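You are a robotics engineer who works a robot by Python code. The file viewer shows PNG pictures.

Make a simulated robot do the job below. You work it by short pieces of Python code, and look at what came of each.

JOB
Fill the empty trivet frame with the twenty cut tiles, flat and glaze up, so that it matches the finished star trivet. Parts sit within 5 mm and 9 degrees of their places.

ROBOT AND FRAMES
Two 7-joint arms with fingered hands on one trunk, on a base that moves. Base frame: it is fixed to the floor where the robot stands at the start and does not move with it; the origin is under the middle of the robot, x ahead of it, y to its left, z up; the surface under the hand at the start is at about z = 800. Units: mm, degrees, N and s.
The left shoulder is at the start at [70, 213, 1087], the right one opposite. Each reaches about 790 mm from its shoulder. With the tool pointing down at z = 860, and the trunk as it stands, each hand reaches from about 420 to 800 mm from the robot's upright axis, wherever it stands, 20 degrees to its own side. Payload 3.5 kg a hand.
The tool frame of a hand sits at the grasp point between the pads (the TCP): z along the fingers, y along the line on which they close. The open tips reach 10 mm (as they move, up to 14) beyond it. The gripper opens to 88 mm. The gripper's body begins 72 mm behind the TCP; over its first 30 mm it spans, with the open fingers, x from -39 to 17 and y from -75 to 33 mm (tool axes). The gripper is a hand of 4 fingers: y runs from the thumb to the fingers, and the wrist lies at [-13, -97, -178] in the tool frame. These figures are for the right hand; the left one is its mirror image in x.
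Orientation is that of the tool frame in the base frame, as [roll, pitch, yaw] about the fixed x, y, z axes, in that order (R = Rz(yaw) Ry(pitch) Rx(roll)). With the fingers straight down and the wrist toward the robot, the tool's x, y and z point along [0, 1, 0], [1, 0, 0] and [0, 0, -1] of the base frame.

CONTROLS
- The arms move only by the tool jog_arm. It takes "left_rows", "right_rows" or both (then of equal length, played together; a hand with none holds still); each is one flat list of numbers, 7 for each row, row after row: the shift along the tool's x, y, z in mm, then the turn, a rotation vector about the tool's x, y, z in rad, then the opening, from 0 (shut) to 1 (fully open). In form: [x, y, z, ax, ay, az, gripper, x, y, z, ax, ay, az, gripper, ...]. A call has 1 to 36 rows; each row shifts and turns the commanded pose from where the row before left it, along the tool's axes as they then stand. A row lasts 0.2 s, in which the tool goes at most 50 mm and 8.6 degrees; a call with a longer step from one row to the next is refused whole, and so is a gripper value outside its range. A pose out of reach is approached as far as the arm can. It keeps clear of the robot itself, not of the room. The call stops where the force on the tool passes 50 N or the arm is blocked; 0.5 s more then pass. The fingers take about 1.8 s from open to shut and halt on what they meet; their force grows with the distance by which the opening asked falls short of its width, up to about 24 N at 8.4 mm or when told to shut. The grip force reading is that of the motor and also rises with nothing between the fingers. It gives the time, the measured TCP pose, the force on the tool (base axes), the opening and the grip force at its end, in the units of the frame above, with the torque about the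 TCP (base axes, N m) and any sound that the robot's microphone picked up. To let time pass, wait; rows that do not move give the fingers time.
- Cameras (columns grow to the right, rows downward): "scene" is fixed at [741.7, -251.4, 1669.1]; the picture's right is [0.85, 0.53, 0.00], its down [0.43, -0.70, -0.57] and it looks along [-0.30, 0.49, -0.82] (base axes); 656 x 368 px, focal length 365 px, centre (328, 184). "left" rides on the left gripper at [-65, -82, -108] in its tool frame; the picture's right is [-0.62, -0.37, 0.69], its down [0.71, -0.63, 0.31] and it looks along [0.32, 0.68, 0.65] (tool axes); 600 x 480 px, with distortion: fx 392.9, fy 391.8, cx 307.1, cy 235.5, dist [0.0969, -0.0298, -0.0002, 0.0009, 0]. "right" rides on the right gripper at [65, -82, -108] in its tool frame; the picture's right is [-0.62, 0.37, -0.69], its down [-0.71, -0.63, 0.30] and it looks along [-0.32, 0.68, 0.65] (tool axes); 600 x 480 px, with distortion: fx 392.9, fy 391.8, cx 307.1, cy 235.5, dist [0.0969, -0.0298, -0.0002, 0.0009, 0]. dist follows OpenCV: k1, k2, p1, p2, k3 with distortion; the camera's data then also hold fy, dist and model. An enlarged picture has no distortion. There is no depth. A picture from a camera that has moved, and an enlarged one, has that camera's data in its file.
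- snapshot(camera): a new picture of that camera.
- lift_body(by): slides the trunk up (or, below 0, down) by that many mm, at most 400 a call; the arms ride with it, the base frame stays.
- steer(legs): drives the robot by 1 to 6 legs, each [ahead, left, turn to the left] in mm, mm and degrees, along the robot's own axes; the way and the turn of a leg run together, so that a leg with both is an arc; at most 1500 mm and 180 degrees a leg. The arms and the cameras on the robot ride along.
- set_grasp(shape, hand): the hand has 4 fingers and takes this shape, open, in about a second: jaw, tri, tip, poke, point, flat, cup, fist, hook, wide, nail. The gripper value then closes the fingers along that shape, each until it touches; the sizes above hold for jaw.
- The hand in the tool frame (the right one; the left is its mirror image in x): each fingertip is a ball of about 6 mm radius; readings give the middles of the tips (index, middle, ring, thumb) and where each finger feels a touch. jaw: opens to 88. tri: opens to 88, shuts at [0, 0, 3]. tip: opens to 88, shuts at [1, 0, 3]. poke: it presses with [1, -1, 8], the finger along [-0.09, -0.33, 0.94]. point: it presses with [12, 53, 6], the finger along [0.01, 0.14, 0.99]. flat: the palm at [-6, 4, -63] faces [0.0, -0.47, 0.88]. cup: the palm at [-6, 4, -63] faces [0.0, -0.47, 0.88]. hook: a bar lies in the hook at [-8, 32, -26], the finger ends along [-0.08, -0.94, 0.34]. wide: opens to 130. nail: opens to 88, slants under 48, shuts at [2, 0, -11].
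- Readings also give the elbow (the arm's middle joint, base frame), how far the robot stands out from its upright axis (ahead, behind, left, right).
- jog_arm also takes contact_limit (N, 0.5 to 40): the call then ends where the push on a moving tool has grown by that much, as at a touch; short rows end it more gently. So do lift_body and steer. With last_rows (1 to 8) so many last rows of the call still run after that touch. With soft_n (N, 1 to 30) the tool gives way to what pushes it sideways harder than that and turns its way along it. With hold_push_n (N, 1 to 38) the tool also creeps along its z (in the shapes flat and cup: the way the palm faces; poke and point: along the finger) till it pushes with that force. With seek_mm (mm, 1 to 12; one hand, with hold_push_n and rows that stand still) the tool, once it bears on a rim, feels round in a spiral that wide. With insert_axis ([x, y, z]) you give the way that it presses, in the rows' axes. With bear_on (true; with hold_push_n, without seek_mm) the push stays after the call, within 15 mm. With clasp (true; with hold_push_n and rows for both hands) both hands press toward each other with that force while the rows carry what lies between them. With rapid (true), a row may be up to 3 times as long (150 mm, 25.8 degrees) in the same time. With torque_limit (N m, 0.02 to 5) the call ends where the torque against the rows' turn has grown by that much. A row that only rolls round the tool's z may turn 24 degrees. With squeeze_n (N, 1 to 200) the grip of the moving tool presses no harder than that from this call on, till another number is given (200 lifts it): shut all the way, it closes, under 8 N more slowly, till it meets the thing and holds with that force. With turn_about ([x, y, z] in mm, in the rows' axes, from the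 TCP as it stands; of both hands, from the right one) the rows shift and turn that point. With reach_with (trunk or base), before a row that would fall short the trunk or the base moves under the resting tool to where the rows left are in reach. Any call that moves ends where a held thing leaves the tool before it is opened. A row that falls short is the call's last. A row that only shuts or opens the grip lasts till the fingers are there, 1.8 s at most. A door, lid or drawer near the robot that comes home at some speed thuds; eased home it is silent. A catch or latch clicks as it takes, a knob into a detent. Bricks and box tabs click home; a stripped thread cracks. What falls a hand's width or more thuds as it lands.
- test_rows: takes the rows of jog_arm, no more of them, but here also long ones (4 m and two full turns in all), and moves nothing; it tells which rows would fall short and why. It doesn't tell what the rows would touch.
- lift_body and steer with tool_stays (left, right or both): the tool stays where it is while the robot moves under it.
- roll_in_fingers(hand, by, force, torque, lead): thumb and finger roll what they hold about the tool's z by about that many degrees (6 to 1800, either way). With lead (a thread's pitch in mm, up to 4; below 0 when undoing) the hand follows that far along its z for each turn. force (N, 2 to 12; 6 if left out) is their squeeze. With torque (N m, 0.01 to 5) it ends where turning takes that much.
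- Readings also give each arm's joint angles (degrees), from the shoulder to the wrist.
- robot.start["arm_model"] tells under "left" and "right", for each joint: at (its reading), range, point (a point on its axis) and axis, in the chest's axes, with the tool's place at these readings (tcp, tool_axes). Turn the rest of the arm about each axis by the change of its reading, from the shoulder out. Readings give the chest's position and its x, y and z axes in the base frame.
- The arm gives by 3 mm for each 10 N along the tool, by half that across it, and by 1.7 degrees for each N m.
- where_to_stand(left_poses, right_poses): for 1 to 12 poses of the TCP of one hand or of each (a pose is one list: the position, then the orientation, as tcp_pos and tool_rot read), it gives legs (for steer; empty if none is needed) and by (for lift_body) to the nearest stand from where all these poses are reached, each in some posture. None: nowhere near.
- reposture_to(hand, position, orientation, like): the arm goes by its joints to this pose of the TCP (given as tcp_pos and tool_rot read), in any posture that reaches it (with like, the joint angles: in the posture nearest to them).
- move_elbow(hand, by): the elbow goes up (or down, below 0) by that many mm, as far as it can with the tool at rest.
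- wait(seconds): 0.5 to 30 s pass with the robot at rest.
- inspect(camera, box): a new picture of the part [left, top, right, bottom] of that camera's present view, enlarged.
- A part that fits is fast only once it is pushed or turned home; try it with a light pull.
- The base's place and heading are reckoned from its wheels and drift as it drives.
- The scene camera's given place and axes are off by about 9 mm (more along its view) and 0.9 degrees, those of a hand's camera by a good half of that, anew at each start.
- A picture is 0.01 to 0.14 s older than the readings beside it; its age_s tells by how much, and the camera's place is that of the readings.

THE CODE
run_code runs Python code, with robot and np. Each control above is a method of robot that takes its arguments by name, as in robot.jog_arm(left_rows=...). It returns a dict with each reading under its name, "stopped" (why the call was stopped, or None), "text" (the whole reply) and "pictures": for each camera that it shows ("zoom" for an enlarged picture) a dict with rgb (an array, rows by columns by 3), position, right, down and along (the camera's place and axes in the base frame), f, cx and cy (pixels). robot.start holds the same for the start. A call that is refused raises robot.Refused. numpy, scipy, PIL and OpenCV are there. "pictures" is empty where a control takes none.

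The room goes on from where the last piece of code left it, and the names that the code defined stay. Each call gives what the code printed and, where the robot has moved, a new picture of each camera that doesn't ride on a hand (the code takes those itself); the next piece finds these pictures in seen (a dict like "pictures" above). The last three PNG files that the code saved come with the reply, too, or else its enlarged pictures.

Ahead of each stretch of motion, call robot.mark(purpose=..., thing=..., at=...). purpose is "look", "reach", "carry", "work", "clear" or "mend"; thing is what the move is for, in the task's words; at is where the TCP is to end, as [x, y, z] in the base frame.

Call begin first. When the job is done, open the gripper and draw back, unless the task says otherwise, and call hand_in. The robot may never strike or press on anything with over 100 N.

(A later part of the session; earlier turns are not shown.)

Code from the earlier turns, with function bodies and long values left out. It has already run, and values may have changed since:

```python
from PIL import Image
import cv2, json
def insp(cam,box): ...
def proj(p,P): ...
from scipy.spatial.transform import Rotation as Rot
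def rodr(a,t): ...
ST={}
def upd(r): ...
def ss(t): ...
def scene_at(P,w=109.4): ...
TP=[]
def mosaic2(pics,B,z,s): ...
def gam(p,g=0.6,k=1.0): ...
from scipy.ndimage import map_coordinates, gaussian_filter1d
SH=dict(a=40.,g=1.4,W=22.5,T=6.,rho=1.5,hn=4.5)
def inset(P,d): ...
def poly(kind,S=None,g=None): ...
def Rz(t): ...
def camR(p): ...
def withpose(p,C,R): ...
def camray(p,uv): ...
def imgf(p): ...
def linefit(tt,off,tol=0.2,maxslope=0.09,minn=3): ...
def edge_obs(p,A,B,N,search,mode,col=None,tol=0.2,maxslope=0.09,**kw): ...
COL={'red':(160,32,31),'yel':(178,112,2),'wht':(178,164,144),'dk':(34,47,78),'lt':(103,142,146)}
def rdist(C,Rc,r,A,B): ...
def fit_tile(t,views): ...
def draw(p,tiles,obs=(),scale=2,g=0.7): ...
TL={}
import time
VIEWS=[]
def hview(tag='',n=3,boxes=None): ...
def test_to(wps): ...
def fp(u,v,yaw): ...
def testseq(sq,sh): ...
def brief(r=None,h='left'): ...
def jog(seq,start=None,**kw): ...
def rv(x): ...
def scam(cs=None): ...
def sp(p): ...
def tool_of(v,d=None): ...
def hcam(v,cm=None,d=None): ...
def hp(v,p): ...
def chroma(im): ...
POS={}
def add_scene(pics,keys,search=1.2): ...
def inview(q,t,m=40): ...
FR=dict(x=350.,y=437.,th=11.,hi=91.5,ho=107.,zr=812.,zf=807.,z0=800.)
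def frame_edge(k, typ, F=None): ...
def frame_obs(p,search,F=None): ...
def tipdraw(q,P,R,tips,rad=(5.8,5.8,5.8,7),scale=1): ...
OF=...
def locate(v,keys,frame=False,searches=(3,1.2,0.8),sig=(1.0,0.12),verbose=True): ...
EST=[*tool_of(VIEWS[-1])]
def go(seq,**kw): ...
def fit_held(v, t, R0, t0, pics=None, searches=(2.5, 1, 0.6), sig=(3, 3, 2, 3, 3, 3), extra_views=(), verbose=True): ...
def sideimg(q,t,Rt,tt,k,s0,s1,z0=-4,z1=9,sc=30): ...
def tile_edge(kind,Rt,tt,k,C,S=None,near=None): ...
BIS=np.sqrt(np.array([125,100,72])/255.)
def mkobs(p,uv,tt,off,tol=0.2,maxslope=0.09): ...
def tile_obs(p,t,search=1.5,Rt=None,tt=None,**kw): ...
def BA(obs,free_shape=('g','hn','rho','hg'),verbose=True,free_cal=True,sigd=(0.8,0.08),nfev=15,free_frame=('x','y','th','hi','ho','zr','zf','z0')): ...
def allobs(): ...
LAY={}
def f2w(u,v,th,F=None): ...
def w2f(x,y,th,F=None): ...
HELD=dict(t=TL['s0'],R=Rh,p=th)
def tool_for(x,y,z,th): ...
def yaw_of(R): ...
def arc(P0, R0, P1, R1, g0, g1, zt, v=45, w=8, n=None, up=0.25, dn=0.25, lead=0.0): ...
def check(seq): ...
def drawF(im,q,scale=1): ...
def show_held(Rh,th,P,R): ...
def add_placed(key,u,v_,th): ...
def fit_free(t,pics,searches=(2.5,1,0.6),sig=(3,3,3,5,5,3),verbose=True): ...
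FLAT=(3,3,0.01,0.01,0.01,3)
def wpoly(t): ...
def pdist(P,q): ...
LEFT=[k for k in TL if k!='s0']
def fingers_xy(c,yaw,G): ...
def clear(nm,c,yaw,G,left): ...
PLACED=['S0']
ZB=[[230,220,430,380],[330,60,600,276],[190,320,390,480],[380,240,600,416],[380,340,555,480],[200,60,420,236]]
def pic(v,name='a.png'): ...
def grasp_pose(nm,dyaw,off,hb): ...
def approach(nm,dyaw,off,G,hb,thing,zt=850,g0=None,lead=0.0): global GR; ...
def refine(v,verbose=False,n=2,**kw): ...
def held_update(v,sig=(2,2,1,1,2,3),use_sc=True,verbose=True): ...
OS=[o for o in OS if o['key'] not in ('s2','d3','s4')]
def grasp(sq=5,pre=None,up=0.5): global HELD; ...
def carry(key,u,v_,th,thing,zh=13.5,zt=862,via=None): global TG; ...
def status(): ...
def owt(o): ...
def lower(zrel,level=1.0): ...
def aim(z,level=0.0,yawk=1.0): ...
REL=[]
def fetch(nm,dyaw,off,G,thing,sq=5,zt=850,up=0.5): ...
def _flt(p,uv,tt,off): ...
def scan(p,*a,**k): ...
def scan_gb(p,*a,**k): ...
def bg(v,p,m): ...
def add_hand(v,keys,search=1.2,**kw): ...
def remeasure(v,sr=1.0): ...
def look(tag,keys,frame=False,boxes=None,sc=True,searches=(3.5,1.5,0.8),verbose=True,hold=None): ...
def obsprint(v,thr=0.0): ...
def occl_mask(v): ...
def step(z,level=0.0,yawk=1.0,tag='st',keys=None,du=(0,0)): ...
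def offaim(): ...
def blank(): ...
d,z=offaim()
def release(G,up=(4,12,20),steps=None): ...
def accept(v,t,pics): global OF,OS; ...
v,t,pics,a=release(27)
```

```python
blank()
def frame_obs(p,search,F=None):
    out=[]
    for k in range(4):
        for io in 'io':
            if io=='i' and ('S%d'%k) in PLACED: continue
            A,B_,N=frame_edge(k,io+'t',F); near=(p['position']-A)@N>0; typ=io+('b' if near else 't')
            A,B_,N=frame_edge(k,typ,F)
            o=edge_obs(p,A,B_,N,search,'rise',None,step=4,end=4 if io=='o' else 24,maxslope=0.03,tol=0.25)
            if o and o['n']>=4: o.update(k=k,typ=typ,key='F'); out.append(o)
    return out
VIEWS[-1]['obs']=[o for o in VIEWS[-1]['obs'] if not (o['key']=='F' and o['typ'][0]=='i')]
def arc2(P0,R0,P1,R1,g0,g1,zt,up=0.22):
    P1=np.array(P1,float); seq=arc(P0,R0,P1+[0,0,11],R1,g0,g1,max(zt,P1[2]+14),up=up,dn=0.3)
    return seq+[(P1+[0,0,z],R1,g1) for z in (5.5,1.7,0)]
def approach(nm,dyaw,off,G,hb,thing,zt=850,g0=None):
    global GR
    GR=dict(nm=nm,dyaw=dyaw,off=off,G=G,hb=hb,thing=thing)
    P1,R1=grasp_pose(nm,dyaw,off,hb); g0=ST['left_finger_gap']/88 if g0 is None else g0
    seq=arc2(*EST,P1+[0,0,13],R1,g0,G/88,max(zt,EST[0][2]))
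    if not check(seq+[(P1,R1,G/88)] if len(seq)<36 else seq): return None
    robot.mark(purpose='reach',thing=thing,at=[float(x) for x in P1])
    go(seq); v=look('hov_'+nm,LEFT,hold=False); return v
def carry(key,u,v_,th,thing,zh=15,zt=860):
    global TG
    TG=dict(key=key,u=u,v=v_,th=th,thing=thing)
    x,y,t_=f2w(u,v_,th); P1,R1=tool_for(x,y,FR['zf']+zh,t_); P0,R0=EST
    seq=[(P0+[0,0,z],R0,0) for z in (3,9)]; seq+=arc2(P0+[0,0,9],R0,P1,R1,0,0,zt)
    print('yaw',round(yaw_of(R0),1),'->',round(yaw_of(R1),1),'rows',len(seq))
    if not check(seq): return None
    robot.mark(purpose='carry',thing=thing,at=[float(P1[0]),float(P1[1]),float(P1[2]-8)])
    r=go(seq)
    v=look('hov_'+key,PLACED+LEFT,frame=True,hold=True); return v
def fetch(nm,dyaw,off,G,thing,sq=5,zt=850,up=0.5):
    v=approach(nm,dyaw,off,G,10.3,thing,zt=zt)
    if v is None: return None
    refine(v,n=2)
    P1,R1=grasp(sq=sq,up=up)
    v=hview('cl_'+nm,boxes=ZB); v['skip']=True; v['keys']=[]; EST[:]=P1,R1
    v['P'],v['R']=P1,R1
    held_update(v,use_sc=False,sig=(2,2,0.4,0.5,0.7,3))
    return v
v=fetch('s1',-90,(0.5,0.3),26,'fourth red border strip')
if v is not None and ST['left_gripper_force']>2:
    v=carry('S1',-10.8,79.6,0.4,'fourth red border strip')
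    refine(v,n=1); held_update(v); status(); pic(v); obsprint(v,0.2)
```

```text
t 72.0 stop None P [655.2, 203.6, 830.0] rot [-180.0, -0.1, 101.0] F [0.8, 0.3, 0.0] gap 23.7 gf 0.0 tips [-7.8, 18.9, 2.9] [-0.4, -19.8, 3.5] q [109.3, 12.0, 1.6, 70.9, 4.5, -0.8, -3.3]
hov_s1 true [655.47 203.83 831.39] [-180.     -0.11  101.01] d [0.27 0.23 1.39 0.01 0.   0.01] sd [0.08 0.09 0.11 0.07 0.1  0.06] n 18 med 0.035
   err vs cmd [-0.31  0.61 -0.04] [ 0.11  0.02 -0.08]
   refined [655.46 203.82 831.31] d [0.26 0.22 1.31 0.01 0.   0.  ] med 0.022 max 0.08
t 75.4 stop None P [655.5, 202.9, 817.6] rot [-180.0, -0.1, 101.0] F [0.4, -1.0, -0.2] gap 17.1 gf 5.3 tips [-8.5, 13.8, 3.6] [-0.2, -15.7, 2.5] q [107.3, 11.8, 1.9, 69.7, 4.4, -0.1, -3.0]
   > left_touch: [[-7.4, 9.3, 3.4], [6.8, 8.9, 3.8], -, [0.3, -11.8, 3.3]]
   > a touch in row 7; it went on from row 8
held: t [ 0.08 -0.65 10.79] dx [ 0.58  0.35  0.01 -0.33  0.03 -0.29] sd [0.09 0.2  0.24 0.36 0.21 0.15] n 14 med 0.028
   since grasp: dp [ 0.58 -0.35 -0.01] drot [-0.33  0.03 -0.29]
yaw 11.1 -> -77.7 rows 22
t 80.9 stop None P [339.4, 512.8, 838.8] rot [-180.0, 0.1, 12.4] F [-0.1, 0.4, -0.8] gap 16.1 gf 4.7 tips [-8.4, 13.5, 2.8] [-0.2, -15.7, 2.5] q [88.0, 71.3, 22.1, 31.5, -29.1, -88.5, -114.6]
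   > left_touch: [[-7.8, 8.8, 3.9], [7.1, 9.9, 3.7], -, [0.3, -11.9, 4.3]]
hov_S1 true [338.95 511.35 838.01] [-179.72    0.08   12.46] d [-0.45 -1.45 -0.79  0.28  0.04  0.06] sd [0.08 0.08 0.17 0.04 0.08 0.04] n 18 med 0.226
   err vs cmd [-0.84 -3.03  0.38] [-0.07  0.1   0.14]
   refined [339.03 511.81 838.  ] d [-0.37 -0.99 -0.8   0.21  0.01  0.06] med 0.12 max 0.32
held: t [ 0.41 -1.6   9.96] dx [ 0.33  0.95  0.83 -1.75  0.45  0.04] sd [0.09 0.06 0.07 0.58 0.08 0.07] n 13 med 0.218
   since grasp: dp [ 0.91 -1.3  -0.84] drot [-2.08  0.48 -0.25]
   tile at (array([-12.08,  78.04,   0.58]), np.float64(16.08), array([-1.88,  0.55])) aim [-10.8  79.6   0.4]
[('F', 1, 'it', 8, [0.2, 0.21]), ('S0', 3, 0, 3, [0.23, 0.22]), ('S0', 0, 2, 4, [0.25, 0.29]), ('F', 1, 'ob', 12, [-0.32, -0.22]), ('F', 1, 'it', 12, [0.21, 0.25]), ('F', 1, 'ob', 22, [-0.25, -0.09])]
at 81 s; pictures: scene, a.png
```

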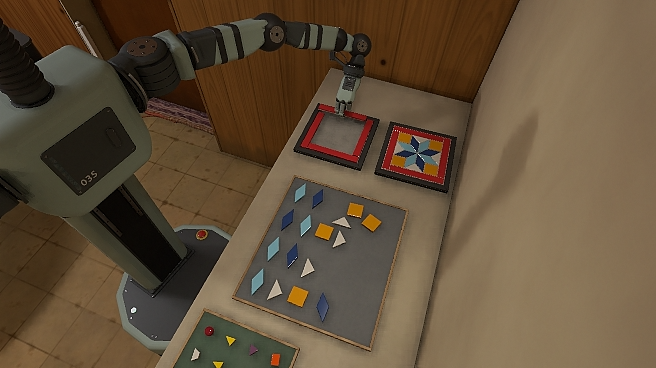

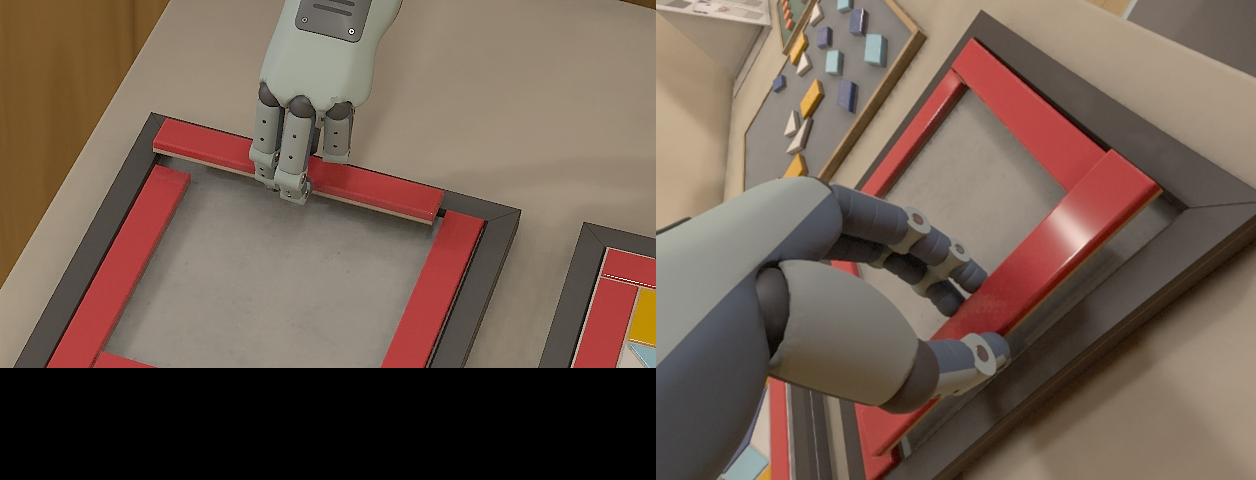

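```python
def owt(o): return min(1,np.sqrt(o['n']/10))*{0:1,1:0.25,2:0.9}[int(o.get('near',0))]*(0.25 if o.get('typ')=='it' else (0.2 if o.get('typ')=='ob' else 1))
v['zs']+=[insp('left',b) for b in ([240,0,400,128],[400,60,600,220],[130,380,255,480])]
v['held']=('st',HELD['R'],HELD['p'])
locate(v,v['keys'],searches=(2,1.2,0.8)); refine(v,verbose=True,n=2); obsprint(v)
HELD.update(R=HELD['R0'],p=HELD['p0']); held_update(v,use_sc=False,sig=(2,2,0.5,1.5,2,3)); status(); held_update(v); status()
print([(o['k'],o['near'],o['n'],o['res'].round(2).tolist()) for o in HELD['obs']])
blank()
```

```text
hov_S1 true [338.92 512.27 838.33] [-179.75    0.06   12.45] d [-0.48 -0.53 -0.47  0.25  0.02  0.05] sd [0.05 0.11 0.12 0.03 0.05 0.03] n 31 med 0.061
n 654 med [np.float64(0.025), np.float64(0.17), np.float64(0.029)] p90 0.302 cost 344.6
 s [-8.77  2.02 -0.64  0.14 -1.03 -0.55] m [-5.22 -2.01 -2.34 -0.51 -0.2  -0.21] zt 807.95
 sd [0.92 0.69 0.91 0.04 0.05 0.04 0.28 0.34 0.48 0.03 0.03 0.05 0.52 0.04 0.09 0.14 0.07 0.33 0.3  0.05 0.06 0.07 0.52 0.52 0.58]
  {'a': 40.0, 'g': 1.22, 'W': 22.0, 'T': 8.0, 'rho': 0.94, 'hn': 7.82, 'hg': 3.02} {'x': 366.53, 'y': 439.37, 'th': 11.65, 'hi': 91.06, 'ho': 107.05, 'zr': 816.82, 'zf': 811.93, 'z0': 805.02}
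   refined [338.8  512.15 838.3 ] d [-0.6  -0.65 -0.5   0.21 -0.01  0.05] med 0.034 max 0.77
[('F', 1, 'it', 8, [-0.07, -0.07]), ('S2', 1, 0, 38, [-0.0, -0.06]), ('S2', 3, 0, 33, [0.11, 0.02]), ('F', 2, 'ot', 27, [0.04, 0.05]), ('S0', 0, 1, 4, [0.47, 0.46]), ('F', 1, 'it', 18, [-0.06, -0.06]), ('F', 1, 'ob', 9, [-0.77, -0.72]), ('F', 1, 'it', 12, [-0.07, -0.04]), ('F', 1, 'ob', 19, [-0.75, -0.62]), ('F', 1, 'ob', 10, [-0.49, -0.43]), ('S2', 1, 0, 30, [-0.01, -0.04]), ('S2', 3, 0, 48, [0.03, -0.0]), ('S3', 1, 1, 27, [0.19, 0.27]), ('S3', 2, 1, 5, [0.28, 0.26]), ('S3', 3, 0, 40, [-0.02, -0.03]), ('l19', 3, 1, 7, [-0.2, -0.22]), ('F', 3, 'ot', 27, [-0.01, 0.02]), ('S2', 1, 0, 40, [-0.0, -0.04]), ('S2', 2, 0, 6, [-0.01, -0.01]), ('S2', 3, 0, 29, [0.02, 0.01]), ('S3', 1, 1, 3, [0.34, 0.34]), ('S3', 2, 1, 4, [0.29, 0.28]), ('S3', 3, 0, 18, [-0.0, -0.01]), ('S3', 1, 2, 12, [-0.01, -0.0]), ('F', 2, 'ot', 22, [0.05, 0.07]), ('F', 3, 'ot', 22, [-0.05, -0.03]), ('S2', 1, 0, 14, [0.03, 0.01]), ('S2', 3, 0, 3, [0.01, -0.03]), ('F', 2, 'ot', 26, [0.04, 0.04]), ('S0', 0, 1, 3, [0.53, 0.51]), ('F', 0, 'ot', 10, [0.07, 0.01])]
held: t [ 0.04 -1.03 10.71] dx [ 0.54  0.73  0.09 -3.96  1.02 -0.54] sd [0.06 0.34 0.4  0.64 0.34 0.26] n 14 med 0.066
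   since grasp: dp [ 0.54 -0.73 -0.09] drot [-3.96  1.02 -0.54]
   tile at (array([-12.45,  77.94,   0.22]), np.float64(15.66), array([-3.77,  1.05])) aim [-10.8  79.6   0.4]
held: t [ 0.11 -1.   10.76] dx [ 0.06 -0.03 -0.05 -0.2  -0.03  0.03] sd [0.06 0.07 0.07 0.5  0.07 0.08] n 18 med 0.062
   since grasp: dp [ 0.61 -0.7  -0.04] drot [-4.16  0.99 -0.51]
   tile at (array([-12.38,  77.91,   0.25]), np.float64(15.62), array([-3.97,  1.02])) aim [-10.8  79.6   0.4]
[(1, 1, 15, [-0.03, -0.04]), (3, 0, 22, [0.02, -0.07]), (1, 1, 15, [-0.06, -0.06]), (2, 0, 6, [-0.09, -0.05]), (3, 0, 19, [-0.02, 0.07]), (1, 1, 15, [-0.22, -0.09]), (3, 0, 6, [-0.1, -0.06]), (1, 1, 10, [-0.03, -0.03]), (3, 0, 3, [0.01, 0.1]), (1, 1, 4, [-0.05, -0.06]), (2, 0, 6, [-0.08, -0.04]), (3, 0, 8, [-0.03, -0.04]), (0, 0, 5, [0.03, 0.06]), (1, 1, 10, [-0.18, -0.17]), (0, 1, 5, [-1.17, -0.97]), (1, 0, 38, [-1.05, -0.05]), (2, 0, 6, [0.4, 0.46]), (3, 1, 23, [-1.05, -0.09])]
at 81 s; pictures: none, as the robot has not moved
```

```python
blank()
for w in VIEWS:
    if 'obs' in w: w['obs']=[o for o in w['obs'] if o.get('typ')!='ob']
_fo=frame_obs
def frame_obs(p,search,F=None): return [o for o in _fo(p,search,F) if not (o['typ']=='ob' and p['position'][2]<1500)]
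ZB=[[230,220,430,380],[330,60,600,276],[190,320,390,480],[380,240,600,416],[380,340,555,480],[200,60,420,236],[260,0,500,160],[130,380,255,480]]
refine(v,n=1); HELD['R']=HELD['R']@rv([3,0,0]); held_update(v,sig=(1,1,1,0.5,1,2)); status()
v=step(8.5,level=0.0,yawk=1.0); d,z=offaim(); print(d,z)
```

```text
refined [338.7  512.32 838.36] d [-0.7  -0.48 -0.44  0.17 -0.01  0.04] med 0.028 max 0.3
held: t [ 0.06 -0.96 10.85] dx [-0.04 -0.04 -0.09 -1.08 -0.14  0.15] sd [0.06 0.07 0.07 0.39 0.08 0.08] n 17 med 0.277
   since grasp: dp [ 0.56 -0.66  0.05] drot [-2.24  0.85 -0.38]
   tile at (array([-12.36,  78.11,   0.39]), np.float64(15.53), array([-2.08,  0.9 ])) aim [-10.8  79.6   0.4]
t 82.1 stop None P [339.4, 513.5, 829.9] rot [-180.0, 0.0, 12.4] F [0.2, -0.1, -0.7] gap 16.1 gf 5.3 tips [-8.4, 13.5, 2.8] [-0.2, -15.7, 2.5] q [84.6, 70.6, 25.8, 30.0, -24.6, -88.8, -118.7]
   > left_touch: [[-8.1, 9.7, 4.2], [6.9, 9.0, 4.1], -, [-0.1, -11.8, 3.6]]
st_S1 true [339.8  514.29 831.29] [-179.9    -0.02   12.45] d [0.4  0.79 1.39 0.1  0.   0.05] sd [0.06 0.13 0.09 0.03 0.05 0.03] n 25 med 0.025
   err vs cmd [-0.13  0.2  -0.04] [-0.05 -0.09  0.02]
held: t [ 0.03 -0.37 11.48] dx [-0.02 -0.57 -0.66 -1.62 -0.37  0.2 ] sd [0.05 0.05 0.06 0.49 0.06 0.07] n 17 med 0.068
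   since grasp: dp [ 0.53 -0.07  0.68] drot [-3.86  0.49 -0.16]
   tile at (array([-10.9 ,  79.21,   0.62]), np.float64(7.83), array([-3.76,  0.46])) aim [-10.8  79.6   0.4]
[-0.1  -0.39  0.22] 7.83
at 82 s; pictures: scene
```

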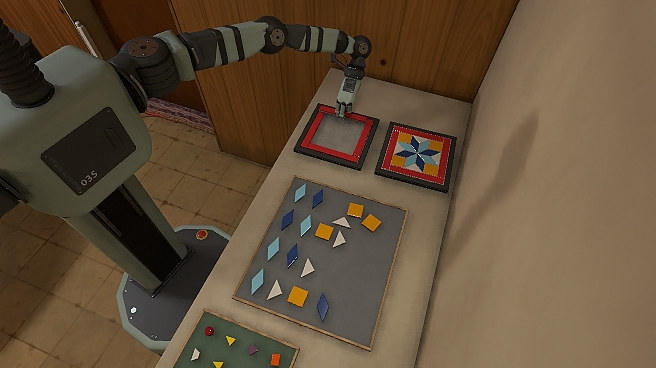

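```python
blank()
v=step(5.3,level=0.0,yawk=0.0); d,z=offaim(); print(d,z)
if np.abs(d[:2]).max()<0.8 and abs(d[2])<0.6:
    v,t,pics,a=release(27); accept(v,t,pics); pic(v); obsprint(v,0.15)
    for k in PLACED: print(k,np.round(w2f(POS[k]['x'],POS[k]['y'],POS[k]['th']),2))
```

```text
t 83.3 stop None P [340.5, 513.9, 828.1] rot [-180.0, 0.0, 12.4] F [0.3, -0.4, -0.9] gap 15.5 gf 5.5 tips [-7.3, 13.7, 4.0] [-0.2, -15.7, 2.5] q [83.1, 70.3, 27.3, 29.3, -22.9, -89.0, -120.3]
   > left_touch: [[-7.5, 10.0, 4.0], [6.7, 8.8, 4.6], -, [0.3, -11.0, 4.7]]
st_S1 true [339.92 515.06 828.33] [-179.93   -0.03   12.45] d [-0.58  1.16  0.23  0.07 -0.02  0.05] sd [0.05 0.14 0.09 0.03 0.05 0.03] n 22 med 0.021
   err vs cmd [ 0.11  0.37 -0.42] [-0.02 -0.02 -0.  ]
held: t [ 0.34 -0.22 11.64] dx [ 0.31 -0.14 -0.17  0.49 -2.23  1.06] sd [0.06 0.05 0.06 0.48 0.06 0.06] n 17 med 0.047
   since grasp: dp [0.84 0.08 0.84] drot [-3.36 -1.71  0.97]
   tile at (array([-10.3 ,  79.79,   1.81]), np.float64(4.71), array([-3.31, -1.71])) aim [-10.8  79.6   0.4]
[0.5  0.19 1.41] 4.71
at 83 s; pictures: scene
```

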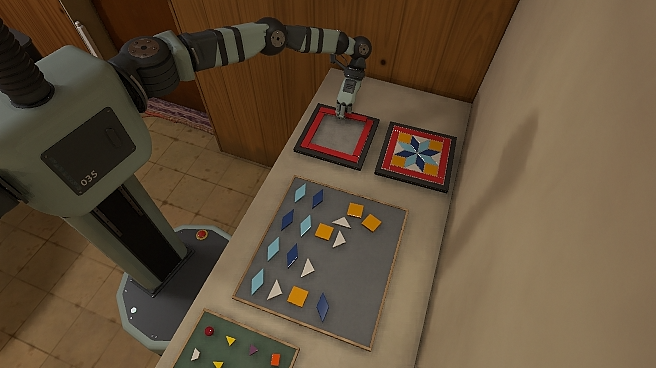

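```python
blank()
TG.update(u=-10.6,v=79.5,th=0.2)
v=step(5.0,level=0.0,yawk=1.0); d,z=offaim(); print(d,z)
if np.abs(d[:2]).max()<0.8 and abs(d[2])<0.5:
    v,t,pics,a=release(27); accept(v,t,pics); pic(v); obsprint(v,0.15)
    for k in PLACED: print(k,np.round(w2f(POS[k]['x'],POS[k]['y'],POS[k]['th']),2))
```

```text
t 83.9 stop None P [339.2, 513.9, 828.0] rot [-179.8, 0.1, 10.9] F [-0.6, -0.9, -0.1] gap 15.6 gf 4.9 tips [-7.3, 13.7, 4.0] [-0.2, -15.7, 2.5] q [82.2, 69.7, 28.0, 28.3, -22.1, -90.2, -122.0]
   > left_touch: [[-7.2, 9.7, 4.1], [7.3, 8.8, 3.4], -, [0.1, -10.6, 3.5]]
st_S1 true [339.39 514.71 828.6 ] [-179.97    0.09   10.93] d [ 0.19  0.81  0.6  -0.16 -0.04  0.03] sd [0.05 0.14 0.1  0.03 0.05 0.03] n 24 med 0.023
   err vs cmd [-0.3  -0.01 -0.02] [-0.06  0.11  0.04]
held: t [ 0.36 -0.13 11.7 ] dx [ 0.01 -0.08 -0.07  0.   -0.27  0.32] sd [0.05 0.05 0.06 0.48 0.06 0.06] n 17 med 0.054
   since grasp: dp [0.86 0.17 0.9 ] drot [-3.36 -1.97  1.3 ]
   tile at (array([-10.9 ,  79.45,   0.62]), np.float64(4.92), array([-3.35, -1.85])) aim [-10.6  79.5   0.2]
[-0.3  -0.05  0.42] 4.92
t 86.4 stop None P [340.3, 515.5, 848.7] rot [-179.8, 0.0, 10.9] F [-0.4, 0.3, 0.6] gap 25.2 gf 0.1 tips [-7.1, 20.3, 3.8] [-0.3, -20.0, 2.7] q [88.5, 70.9, 22.6, 29.7, -28.4, -91.2, -115.7]
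rel_S1 true [339.69 515.95 848.49] [180.     0.01  10.94] d [-0.61  0.45 -0.21 -0.2  -0.02  0.04] sd [0.06 0.12 0.08 0.02 0.04 0.03] n 34 med 0.044
   err vs cmd [ 0.31  1.25 -0.11] [-0.02 -0.08  0.  ]
S1 uvth [-10.9   80.26   0.1 ] dz,tilt [-0.1  -0.16 -0.05] sd [0.07 0.06 0.06 0.57 0.08 0.08] n 15 med 0.092
S1 uvth [-10.89  80.3    0.06] dz,tilt [-0. -0. -0.] sd [0.06 0.06 0.01 0.01 0.01 0.08] n 15 med 0.091
   refined [339.85 515.71 848.56] d [-0.45  0.21 -0.14 -0.15 -0.01  0.04] med 0.02 max 0.14
   rests at [-10.89  80.15   0.13] shift on release [ 0.01  0.7  -0.49]
[]
S0 [79.26 11.47 89.63]
S2 [-79.58 -11.84  89.72]
S3 [ 10.39 -79.57  -0.65]
S1 [-10.89  80.15   0.13]
at 86 s; pictures: scene, a.png
```

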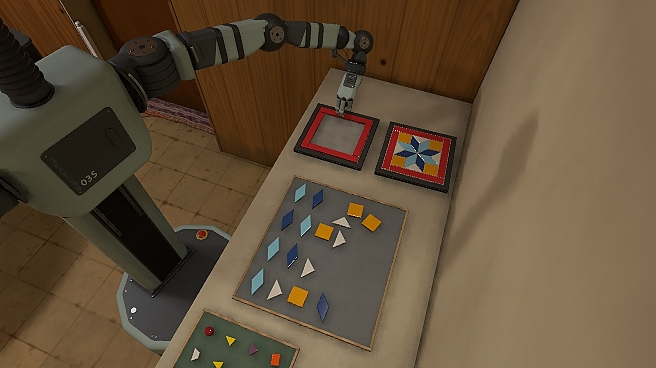

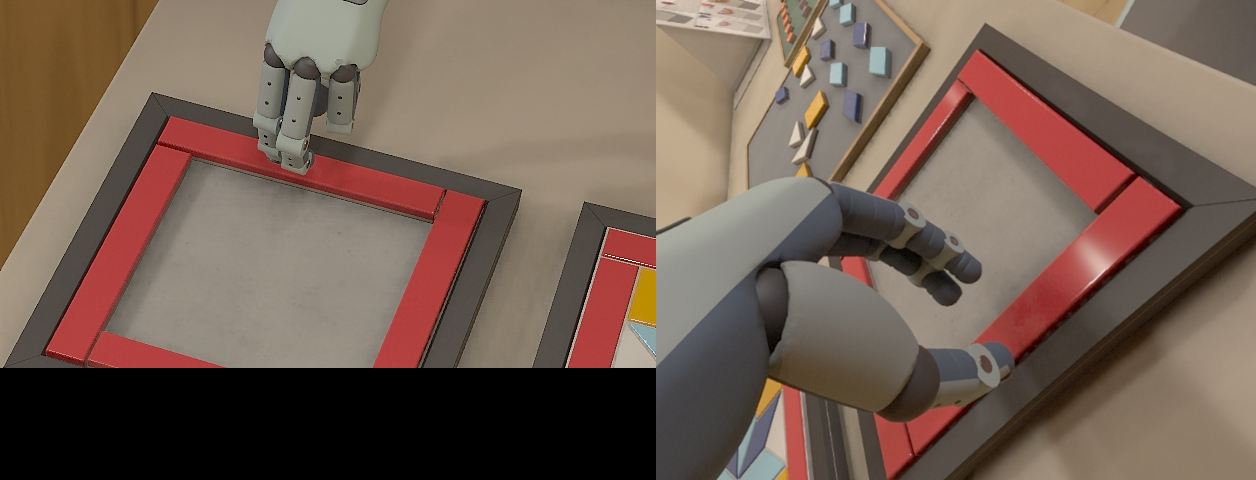

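```python
blank()
robot.mark(purpose='reach',thing='first yellow square',at=[TL['q7']['x'],TL['q7']['y'],818.])
r=upd(robot.set_grasp(shape='tip',hand='left')); brief(r)
v=approach('q7',-90,(0.3,0.3),45,10.3,'first yellow square',zt=852)
refine(v,n=2); print(v['tips'].tolist())
tips=v['tips']; Image.fromarray(np.hstack([tipdraw(hp(v,v['zs'][0]),*tool_of(v),tips,rad=(5.5,5.5,5.5,6.5))[:478],gam(v['full'])[:478]])).save('a.png')
```

```text
t 87.3 stop None P [340.1, 515.4, 848.7] rot [-179.8, 0.0, 10.9] F [0.3, 0.5, 0.6] gap 87.1 gf 0.1 tips [-1.9, 48.7, 1.9] [-0.1, -48.9, 1.8] q [88.6, 70.9, 22.5, 29.8, -28.5, -91.2, -115.6]
t 91.4 stop None P [547.0, 225.2, 829.7] rot [-179.9, 0.0, 16.6] F [-0.3, -0.4, 0.3] gap 45.1 gf 0.1 tips [0.6, 28.6, 2.3] [-0.5, -28.5, 1.7] q [102.7, 29.7, -7.2, 57.4, -51.4, -40.4, -68.3]
hov_q7 true [547.26 225.64 830.39] [-179.93   -0.04   16.66] d [ 0.26  0.44  0.69 -0.02 -0.05  0.06] sd [0.05 0.08 0.1  0.02 0.04 0.02] n 54 med 0.085
   err vs cmd [ 0.07 -0.22 -0.87] [ 0.08 -0.02 -0.14]
   refined [547.26 225.42 830.2 ] d [ 0.26  0.22  0.5  -0.03 -0.04  0.07] med 0.043 max 0.32
[[0.6, 28.6, 2.3], [8.2, -2.9, -38.5], [20.8, -6.1, -46.8], [-0.5, -28.5, 1.7]]
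at 91 s; pictures: scene, a.png
```

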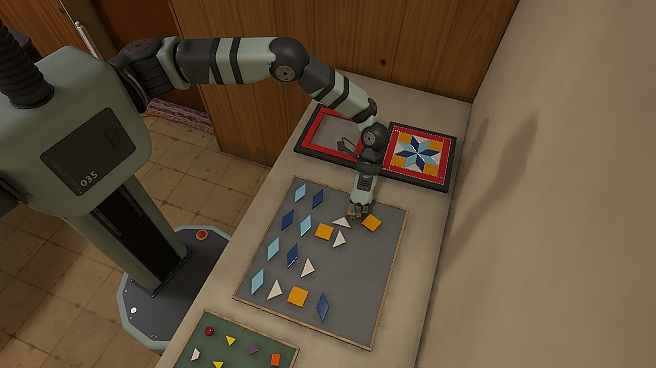

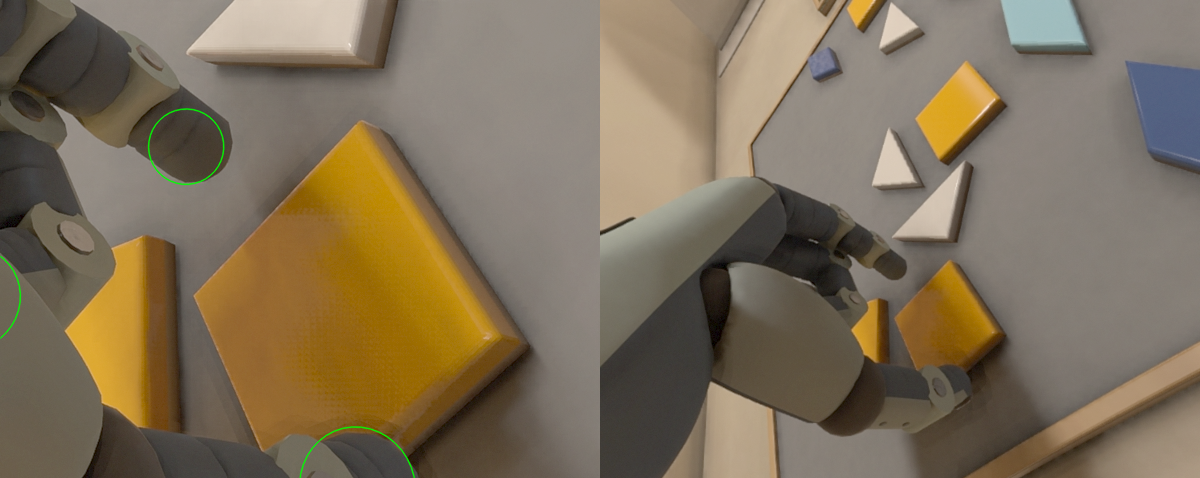

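```python
blank()
ZB=[[270,250,450,394],[330,60,600,276],[190,320,390,480],[380,240,600,416],[380,340,555,480],[200,60,420,236],[260,0,500,160],[290,190,470,334]]
def close_look(nm,P1,R1):
    v=hview('cl_'+nm,boxes=ZB[:1]+ZB[-1:]); v['skip']=True; v['keys']=[]; EST[:]=P1,R1; v['P'],v['R']=P1,R1
    held_update(v,use_sc=False,sig=(2,2,0.4,0.5,0.7,3)); return v
P1,R1=grasp(sq=4,up=0.3); vc=close_look('q7',P1,R1)
print([(o['k'],o['near'],o['n'],o['res'].round(2).tolist()) for o in HELD['obs']])
def fpose(k): return np.array(w2f(POS[k]['x'],POS[k]['y'],POS[k]['th']))
def lpoly(kind,q): return poly(kind)@Rz(q[2])[:2,:2].T+q[:2]
def sep(A,B):
    # separation of two convex polygons (negative = overlap), along their edge normals
    best=-1e9
    for P,Q in ((A,B),(B,A)):
        e=np.roll(P,-1,0)-P; n=np.c_[e[:,1],-e[:,0]]/np.linalg.norm(e,axis=1)[:,None]
        best=max(best,((Q@n.T).min(0)-(P*n).sum(1)).max())
    return best
def gaps(key,q):
    A=lpoly(LAY[key]['kind'],np.array(q)); return {k:round(float(s_),2) for k in PLACED if k!=key for s_ in [sep(A,lpoly(LAY[k]['kind'],fpose(k)))] if s_<6}
print(gaps('Q3',(48.2,-49.2,-0.5)))
if ST['left_gripper_force']>2:
    v=carry('Q3',48.2,-49.2,-0.5,'first yellow square',zh=17)
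    refine(v,n=1); held_update(v); status(); pic(v); obsprint(v,0.2)
    print([(o['k'],o['near'],o['n'],o['res'].round(2).tolist()) for o in HELD['obs']])
```

```text
t 94.7 stop None P [547.1, 224.4, 819.2] rot [-179.7, -0.1, 16.8] F [-0.3, 0.0, 0.4] gap 35.0 gf 4.3 tips [-0.2, 23.7, 3.5] [0.1, -24.5, 2.2] q [100.4, 30.0, -6.1, 55.6, -51.2, -40.2, -68.6]
   > left_touch: [[0.6, 18.9, 3.5], -, -, [1.0, -20.3, 2.1]]
   > a touch in row 6; it went on from row 8
held: t [-0.9   0.04 10.6 ] dx [-0.6  -0.34 -0.    0.08  0.27 -0.12] sd [0.22 0.37 0.39 0.46 0.68 0.41] n 5 med 0.033
   since grasp: dp [-0.6   0.34  0.  ] drot [ 0.08  0.27 -0.12]
[(1, 1, 3, [-0.04, 0.13]), (3, 0, 4, [-0.08, 0.42]), (2, 2, 13, [0.01, -0.02]), (3, 0, 3, [-0.08, -0.02]), (2, 2, 13, [0.02, -0.01])]
{'S0': 0.84, 'S3': 0.97}
yaw -73.3 -> -78.7 rows 13
t 98.0 stop None P [423.5, 401.2, 839.4] rot [-179.8, -0.2, 11.6] F [-0.2, 0.7, -0.7] gap 35.2 gf 3.9 tips [-0.2, 23.7, 3.5] [0.1, -24.5, 2.2] q [102.0, 55.5, -7.3, 47.3, -61.1, -63.3, -81.2]
   > left_touch: [[-0.7, 19.4, 2.7], -, -, [0.6, -20.1, 1.6]]
hov_Q3 true [423.55 401.34 840.5 ] [-179.86   -0.22   11.5 ] d [ 0.05  0.14  1.1  -0.06 -0.03 -0.1 ] sd [0.1  0.08 0.09 0.02 0.05 0.02] n 46 med 0.069
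   err vs cmd [-0.87  0.29  0.76] [0.21 0.09 0.21]
   refined [423.53 401.33 840.47] d [ 0.03  0.13  1.07 -0.05 -0.03 -0.09] med 0.041 max 0.27
held: t [ 1.3   0.02 10.38] dx [ 2.2   0.02  0.23  0.25 -0.73 -0.11] sd [0.41 0.5  0.63 0.55 1.38 0.95] n 9 med 0.058
   since grasp: dp [ 1.6   0.32 -0.22] drot [ 0.33 -0.46 -0.23]
   tile at (array([ 49.6 , -48.66,  -0.38]), np.float64(17.99), array([ 0.48, -0.68])) aim [ 48.2 -49.2  -0.5]
[('d16', 2, 0, 13, [0.14, 0.25]), ('d16', 1, 0, 4, [0.27, 0.07])]
[(1, 1, 4, [0.19, 0.29]), (2, 1, 7, [-0.06, 0.15]), (3, 0, 5, [0.05, -0.05]), (1, 2, 4, [-0.09, 0.03]), (1, 1, 3, [0.2, 0.28]), (1, 2, 5, [0.01, -0.0]), (2, 1, 8, [-0.05, 0.14]), (3, 0, 5, [0.06, -0.04]), (0, 1, 3, [0.05, 0.06])]
at 98 s; pictures: scene, a.png
```

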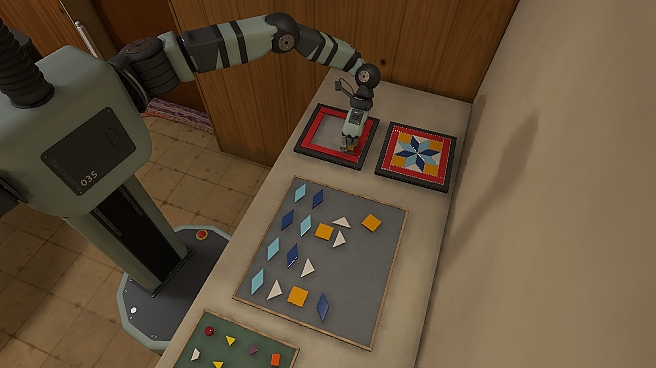

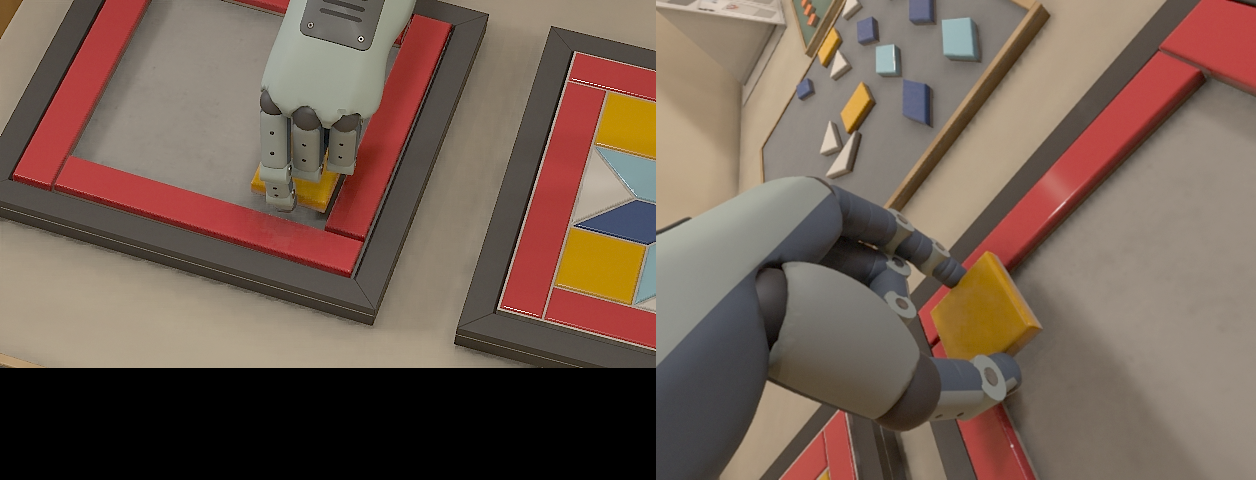

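```python
def hdraw(v,p,scale=1.5,obs=True):
    P,R=tool_of(v); q=hp(v,p); t=dict(HELD['t']); t['R']=R@HELD['R']; t['t']=P+R@HELD['p']
    return draw(q,[t],tile_obs(q,t,0.8,t['R'],t['t']) if obs else (),scale=scale,g=0.6)
Image.fromarray(np.hstack([cv2.resize(gam(v['zs'][0],0.6),None,fx=1.5,fy=1.5,interpolation=cv2.INTER_CUBIC)[:700,:700],hdraw(v,v['zs'][0])[:700,:700]])).save('a.png')
```

```text
at 98 s; pictures: a.png
```

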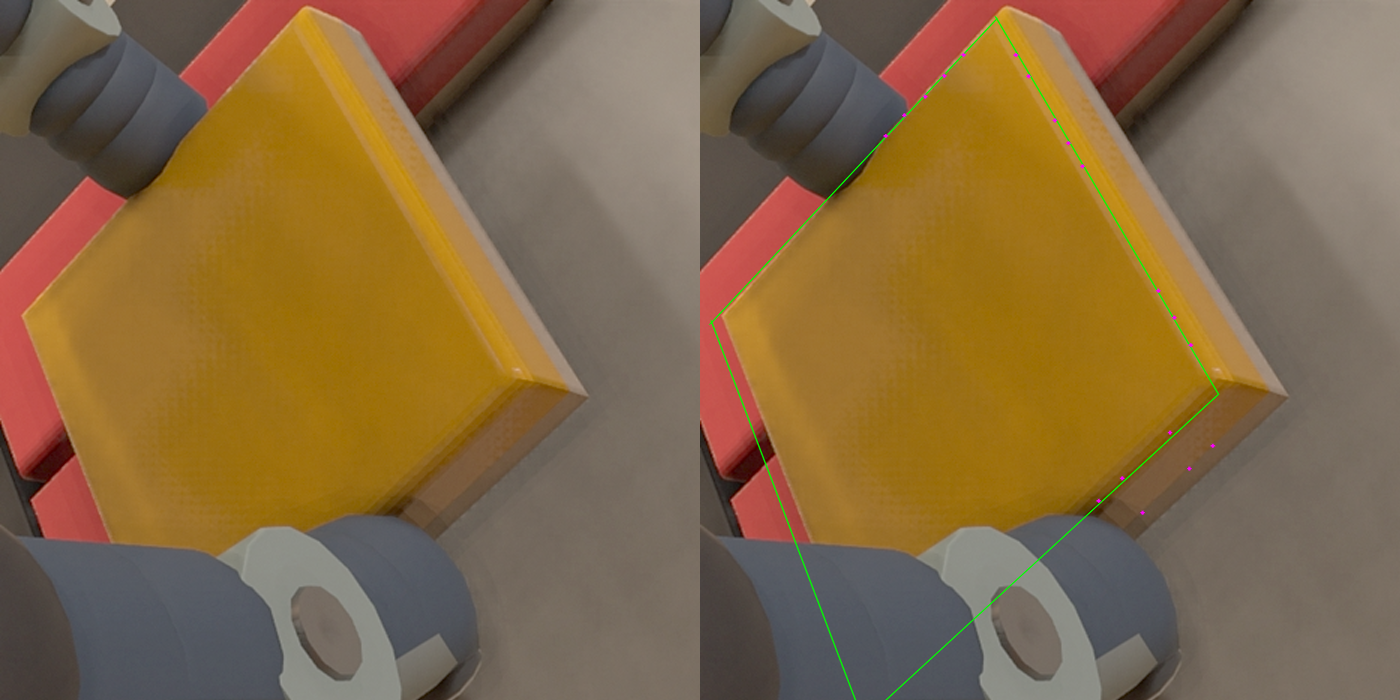

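```python
def unit(c): c=np.asarray(c,float); return c/np.linalg.norm(c,axis=-1,keepdims=True)
GRAY=unit(np.sqrt([112,103,95.]))
def hue_ok(c,tc):
    n=unit(c)-GRAY; ref=unit(np.sqrt(np.array(COL[tc],float)))-GRAY; m=np.linalg.norm(n); mr=np.linalg.norm(ref)
    if tc=='wht': return m<0.07 and c.mean()>0.56
    return m>{'red':0.4,'yel':0.3,'dk':0.45,'lt':0.45}[tc]*mr and (n@ref)/(m*mr)>np.cos(np.radians({'red':22,'yel':27,'dk':22,'lt':27}[tc]))
def scan2(p,A,B,N,search,mode,tc,end=2.,step=2.):
    F=imgf(p); H,W=F.shape[:2]; L=np.linalg.norm(B-A); e=(B-A)/L
    if L>100: step=3.
    ts=np.arange(end+step/2,L-end,step); M=A+ts[:,None]*e; uv=proj(p,M); d=proj(p,M+e)-uv; oo=proj(p,M+N)-uv; sl=np.linalg.norm(d,axis=1); out=[];tt=[];off=[]
    ref=np.sqrt(np.array(COL[tc])/255.); dirn=unit(unit(BIS)-unit(ref))
    for i in np.nonzero((sl>1e-6)&(uv[:,0]>3)&(uv[:,0]<W-3)&(uv[:,1]>3)&(uv[:,1]<H-3))[0]:
        t=d[i]/sl[i]; n=np.array([t[1],-t[0]]); sc=oo[i]@n
        if sc<0: n=-n; sc=-sc
        if sc<0.25: continue
        r=max(search*sc,2.0); pad=max(4,0.7*sc); xs=np.arange(-r-pad,r+pad+.01,0.5); ys=np.linspace(-step/2,step/2,7)*sl[i]
        G=uv[i]+xs[:,None,None]*n+ys[None,:,None]*t-0.5
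        if G.min()<0 or G[...,0].max()>W-1 or G[...,1].max()>H-1: continue
        pr=np.stack([map_coordinates(F[...,c],[G[...,1],G[...,0]],order=1).mean(1) for c in range(3)],1)
        sg=max(1.6,0.22*sc); k=int(pad*2); kk=int(max(3,0.55*sc)*2)
        if mode=='gb' and tc!='wht': g=gaussian_filter1d(unit(pr)@dirn,sg,order=1,mode='nearest')*sg*2.5; thr=0.025
        elif mode=='gb': g=-gaussian_filter1d(pr.mean(1),sg,order=1,mode='nearest')*sg*2.5; thr=0.02
        else:
            dp=gaussian_filter1d(pr,sg,axis=0,order=1,mode='nearest')*sg*2.5; g=np.linalg.norm(dp,axis=1); thr=0.035
        best=None
        for j in range(k,len(xs)-k):
            if not (g[j]>=g[j-1] and g[j]>g[j+1] and g[j]>thr): continue
            ci=pr[j-kk]; co=pr[j+kk]
            if mode=='far':
                if not hue_ok(ci,tc): continue
                if hue_ok(co,tc) and co.mean()>0.88*ci.mean(): continue
            elif mode=='gb':
                if np.linalg.norm(unit(co)-unit(BIS))>0.12: continue
            elif mode=='bot':
                if np.linalg.norm(unit(ci)-unit(BIS))>0.12: continue
            s_=g[j]*(1-0.35*(xs[j]/r)**2)
            if best is None or s_>best[0]: best=(s_,j)
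        if best is None: continue
        j=best[1]; x=xs[j]+0.25*(g[j-1]-g[j+1])/(g[j-1]-2*g[j]+g[j+1]); out.append(uv[i]+x*n); tt.append(ts[i]); off.append(x/sc)
    return _flt(p,np.array(out).reshape(-1,2),np.array(tt),np.array(off))
SH['hb']=0.35
def tile_edge(kind,Rt,tt,k,C,S=None,near=None):
    S=S or SH; P=poly(kind,S); a,b=P[k],P[(k+1)%len(P)]; e=(b-a)/np.hypot(*(b-a)); n=np.array([e[1],-e[0],0])
    v=Rt.T@(C-tt); nc=(v[0]-a[0])*n[0]+(v[1]-a[1])*n[1]; zc=v[2]-S['T']; q=np.hypot(nc,zc); nc/=q; zc/=q
    if near is None: near=int(nc>0)
    if near==3: o,z=0,S['hb']
    elif near==2: o,z=0,S['hg']
    elif near: o,z=0,S['hn']
    else: o=S['rho']*(zc-1); z=S['T']-S['rho']*(1+nc)
    return Rt@np.array([a[0]+o*n[0],a[1]+o*n[1],z])+tt,Rt@np.array([b[0]+o*n[0],b[1]+o*n[1],z])+tt,Rt@n,near,nc
def tile_obs(p,t,search=1.5,Rt=None,tt=None,**kw):
    if Rt is None: Rt=Rz(t['th']); tt=np.array([t['x'],t['y'],t['z']])
    res_=p['f']/np.linalg.norm(p['position']-tt); scene=p['position'][2]>1500; out=[]
    for k in range(len(poly(t['kind']))):
        A,B_,N,near,nc=tile_edge(t['kind'],Rt,tt,k,p['position'])
        if nc<0.04:
            A,B_,N,_,_=tile_edge(t['kind'],Rt,tt,k,p['position'],near=0)
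            o=mkobs(p,*scan2(p,A,B_,N,search,'far',t['col']),tol=0.2 if scene else 0.14,maxslope=0.1)
            if o: o.update(k=k,near=0,nc=min(nc,0)); out.append(o)
        elif nc>0.22 and search<=1.3 and res_>(1.7 if t.get('aloft') else 2.6) and not t.get('nogb'):
            tn=nc/np.sqrt(1-nc*nc)
            for typ,mode in ((2,'gb'),(3,'bot')):
                if typ==3 and not t.get('aloft'): continue
                A,B_,N,_,_=tile_edge(t['kind'],Rt,tt,k,p['position'],near=typ)
                o=mkobs(p,*scan2(p,A,B_,N,min(search,1.3*tn),mode,t['col']),tol=0.12,maxslope=0.07)
                if o and o['n']>=4: o.update(k=k,near=typ,nc=nc); out.append(o)
    return out
def owt(o): return min(1,np.sqrt(o['n']/10))*{0:1,1:0.2,2:0.9,3:0.5}[int(o.get('near',0))]*(0.25 if o.get('typ')=='it' else (0.2 if o.get('typ')=='ob' else 1))
def held_update(v,sig=(2,2,0.7,2,3,3),use_sc=True,verbose=True,searches=(2.5,1.2,0.6)):
    t=dict(HELD['t']); t['aloft']=True
    Rh,th,ob=fit_held(v,t,HELD['R'],HELD['p'],extra_views=[sp(v['sc'])] if use_sc else (),sig=sig,verbose=verbose,searches=searches)
    HELD.update(R=Rh,p=th,obs=ob); e=np.degrees(Rot.from_matrix(HELD['R0'].T@Rh).as_rotvec())
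    if verbose: print('   since grasp: dp',(th-HELD['p0']).round(2),'drot',e.round(2))
def hdraw(v,p,scale=1.5):
    P,R=tool_of(v); q=hp(v,p); t=dict(HELD['t']); t['aloft']=True; t['R']=R@HELD['R']; t['t']=P+R@HELD['p']
    return draw(q,[t],tile_obs(q,t,0.6,t['R'],t['t']),scale=scale,g=0.6)
def hobs(): print([(o['k'],o['near'],o['n'],o['res'].round(2).tolist()) for o in HELD['obs']])
HELD.update(R=HELD['R0'],p=HELD['p0']); held_update(vc,use_sc=False,sig=(2,2,0.4,0.5,0.7,3)); hobs()
held_update(v,use_sc=False); status(); held_update(v); status(); hobs()
Image.fromarray(hdraw(v,v['zs'][0],1.2)).save('a.png')
```

```text
held: t [-0.07 -0.12 10.23] dx [ 0.23 -0.18  0.37  0.08 -0.26 -0.26] sd [0.19 0.32 0.31 0.47 0.35 0.31] n 7 med 0.037
   since grasp: dp [ 0.23  0.18 -0.37] drot [ 0.08 -0.26 -0.26]
[(0, 0, 11, [-0.03, -0.05]), (2, 2, 17, [0.03, -0.04]), (2, 3, 17, [-0.08, -0.09]), (3, 0, 13, [-0.02, 0.04]), (2, 2, 15, [0.05, -0.03]), (2, 3, 16, [-0.07, -0.08]), (3, 0, 8, [-0.03, 0.01])]
held: t [-0.04 -0.04 10.3 ] dx [ 0.03 -0.08 -0.06 -0.09  0.49  0.33] sd [0.2  0.27 0.34 0.33 0.33 0.21] n 14 med 0.038
   since grasp: dp [ 0.26  0.26 -0.3 ] drot [-0.01  0.23  0.07]
   tile at (array([ 48.26, -48.6 ,  -0.08]), np.float64(18.07), array([0.14, 0.01])) aim [ 48.2 -49.2  -0.5]
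held: t [-0.21 -0.26 10.03] dx [-0.16  0.22  0.27  0.16  0.23 -0.01] sd [0.07 0.09 0.1  0.26 0.21 0.19] n 15 med 0.05
   since grasp: dp [ 0.09  0.04 -0.57] drot [0.15 0.46 0.06]
   tile at (array([ 48.09, -48.38,  -0.08]), np.float64(18.34), array([0.3 , 0.24])) aim [ 48.2 -49.2  -0.5]
[(0, 0, 11, [0.02, 0.0]), (1, 2, 6, [-0.08, 0.0]), (1, 3, 7, [0.14, 0.13]), (2, 2, 17, [-0.05, -0.06]), (2, 3, 17, [0.09, 0.05]), (3, 0, 12, [0.01, -0.03]), (2, 2, 4, [0.1, 0.07]), (2, 3, 4, [0.05, 0.07]), (0, 0, 10, [0.01, -0.0]), (1, 2, 7, [0.03, -0.06]), (1, 3, 7, [0.15, 0.14]), (2, 2, 17, [-0.04, 0.0]), (2, 3, 17, [0.11, 0.07]), (3, 0, 8, [0.02, 0.04]), (3, 2, 7, [0.05, -0.01])]
at 98 s; pictures: a.png
```

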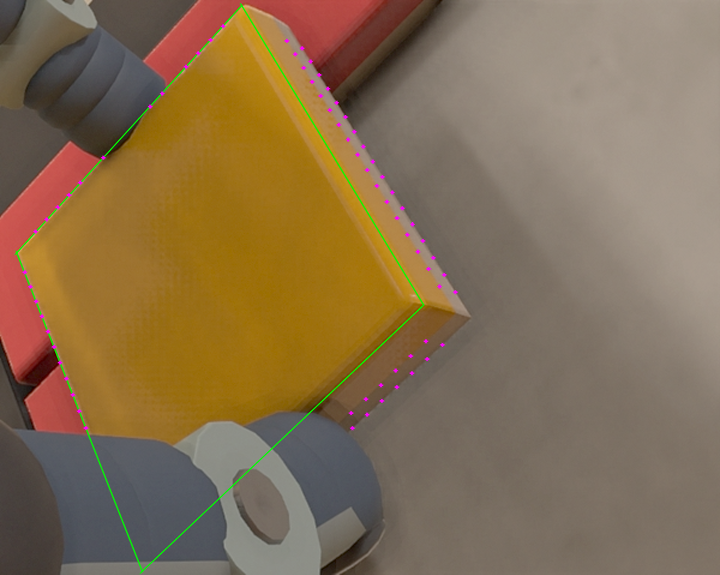

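```python
blank()
for hb_ in (0.0,0.2,0.5,0.7):
    SH['hb']=hb_; t=dict(HELD['t']); t['aloft']=True
    _,_,ob=fit_held(v,t,HELD['R'],HELD['p'],extra_views=[sp(v['sc'])],searches=(0.7,),sig=(2,2,0.7,2,3,3),verbose=False); print(hb_,round(sum((o['res']**2).sum()*owt(o)**2 for o in ob),3))
t0=time.time()
SCN=[(p,[k for k in TL if k not in ('s2','d3','s4','s2b')]) for p in TP]+[(w['sc'],[k for k in w['keys'] if k in LAY]) for w in VIEWS if w['tag'].startswith('rel')]
OS=[o for p,ks in SCN for o in add_scene([p],[k for k in ks if inview(sp(p),POS[k])],0.9)]
PL0=list(PLACED)
for w in VIEWS:
    if w.get('skip') or not w.get('keys') and not w.get('frame'): continue
    PLACED[:]=[k for k in w['keys'] if k in LAY]+(['S0'] if w['tag'] in('relS0',) else []); remeasure(w,0.8)
PLACED[:]=PL0
BA(allobs(),free_shape=('g','rho','hg')); print(time.time()-t0)
for k in PLACED: print(k,fpose(k).round(2))
```

```text
0.0 0.147
0.2 0.073
0.5 0.083
0.7 0.02
n 560 med [np.float64(0.03), np.float64(0.039)] p90 0.105 cost 332.7
 s [-8.5   1.72 -0.99  0.16 -1.01 -0.54] m [-5.33 -2.08 -2.33 -0.55 -0.18 -0.22] zt 808.08
 sd [0.77 0.58 0.79 0.03 0.04 0.04 0.24 0.29 0.48 0.03 0.03 0.04 0.52 0.03 0.14 0.07 0.27 0.26 0.05 0.06 0.06 0.51 0.51 0.77]
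  {'a': 40.0, 'g': 1.16, 'W': 22.0, 'T': 8.0, 'rho': 1.13, 'hn': 7.67, 'hg': 2.94, 'hb': 0.7} {'x': 366.45, 'y': 439.26, 'th': 11.66, 'hi': 91.0, 'ho': 106.96, 'zr': 817.04, 'zf': 812.14, 'z0': 804.36}
6.699857950210571
S0 [79.27 11.49 89.64]
S2 [-79.56 -11.83  89.7 ]
S3 [ 10.39 -79.49  -0.64]
S1 [-10.87  80.4    0.13]
at 98 s; pictures: none, as the robot has not moved
```

```python
blank(); SH['hb']=0.5
EST[:]=tool_of(v); held_update(v); status()
v=step(8.2,level=0.0,yawk=1.0); d,z=offaim(); h=show_held(HELD['R'],HELD['p'],*EST); print(d,z,gaps('Q3',h[0]))
if min(gaps('Q3',h[0]).values())>0.55 and np.abs(d[:2]).max()<0.7:
    v,t,pics,a=release(45); accept(v,t,pics); pic(v); obsprint(v,0.15); print(gaps('Q3',fpose('Q3')))
```

```text
held: t [-0.18 -0.24 10.02] dx [ 0.03 -0.03  0.01 -0.01 -0.01  0.01] sd [0.07 0.09 0.1  0.26 0.21 0.19] n 16 med 0.041
   since grasp: dp [ 0.12  0.06 -0.58] drot [0.14 0.45 0.08]
   tile at (array([ 48.13, -48.37,  -0.08]), np.float64(18.29), array([0.29, 0.25])) aim [ 48.2 -49.2  -0.5]
t 98.9 stop None P [423.9, 399.7, 831.9] rot [-179.7, -0.1, 11.0] F [0.0, 0.3, -0.5] gap 35.2 gf 3.8 tips [-0.2, 23.7, 3.5] [0.1, -24.5, 2.2] q [99.2, 55.7, -4.3, 46.1, -59.7, -63.9, -82.6]
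   > left_touch: [[0.7, 18.6, 3.4], -, -, [0.3, -20.2, 2.7]]
st_Q3 true [424.5  400.1  830.84] [-179.89   -0.1    11.02] d [ 0.6   0.4  -1.06 -0.19 -0.04  0.01] sd [0.1  0.09 0.09 0.02 0.05 0.02] n 29 med 0.039
   err vs cmd [ 0.71 -0.49  0.47] [-0.06  0.08 -0.06]
held: t [-0.21 -0.24 10.  ] dx [-0.04  0.    0.02  0.11  0.03  0.1 ] sd [0.1  0.13 0.16 0.26 0.25 0.2 ] n 16 med 0.033
   since grasp: dp [ 0.09  0.06 -0.6 ] drot [0.25 0.48 0.18]
   tile at (array([ 48.74, -49.83,  -0.46]), np.float64(8.7), array([0.36, 0.38])) aim [ 48.2 -49.2  -0.5]
[ 0.54 -0.63  0.04] 8.7 {'S0': 0.27, 'S3': 0.19}
at 99 s; pictures: scene
```

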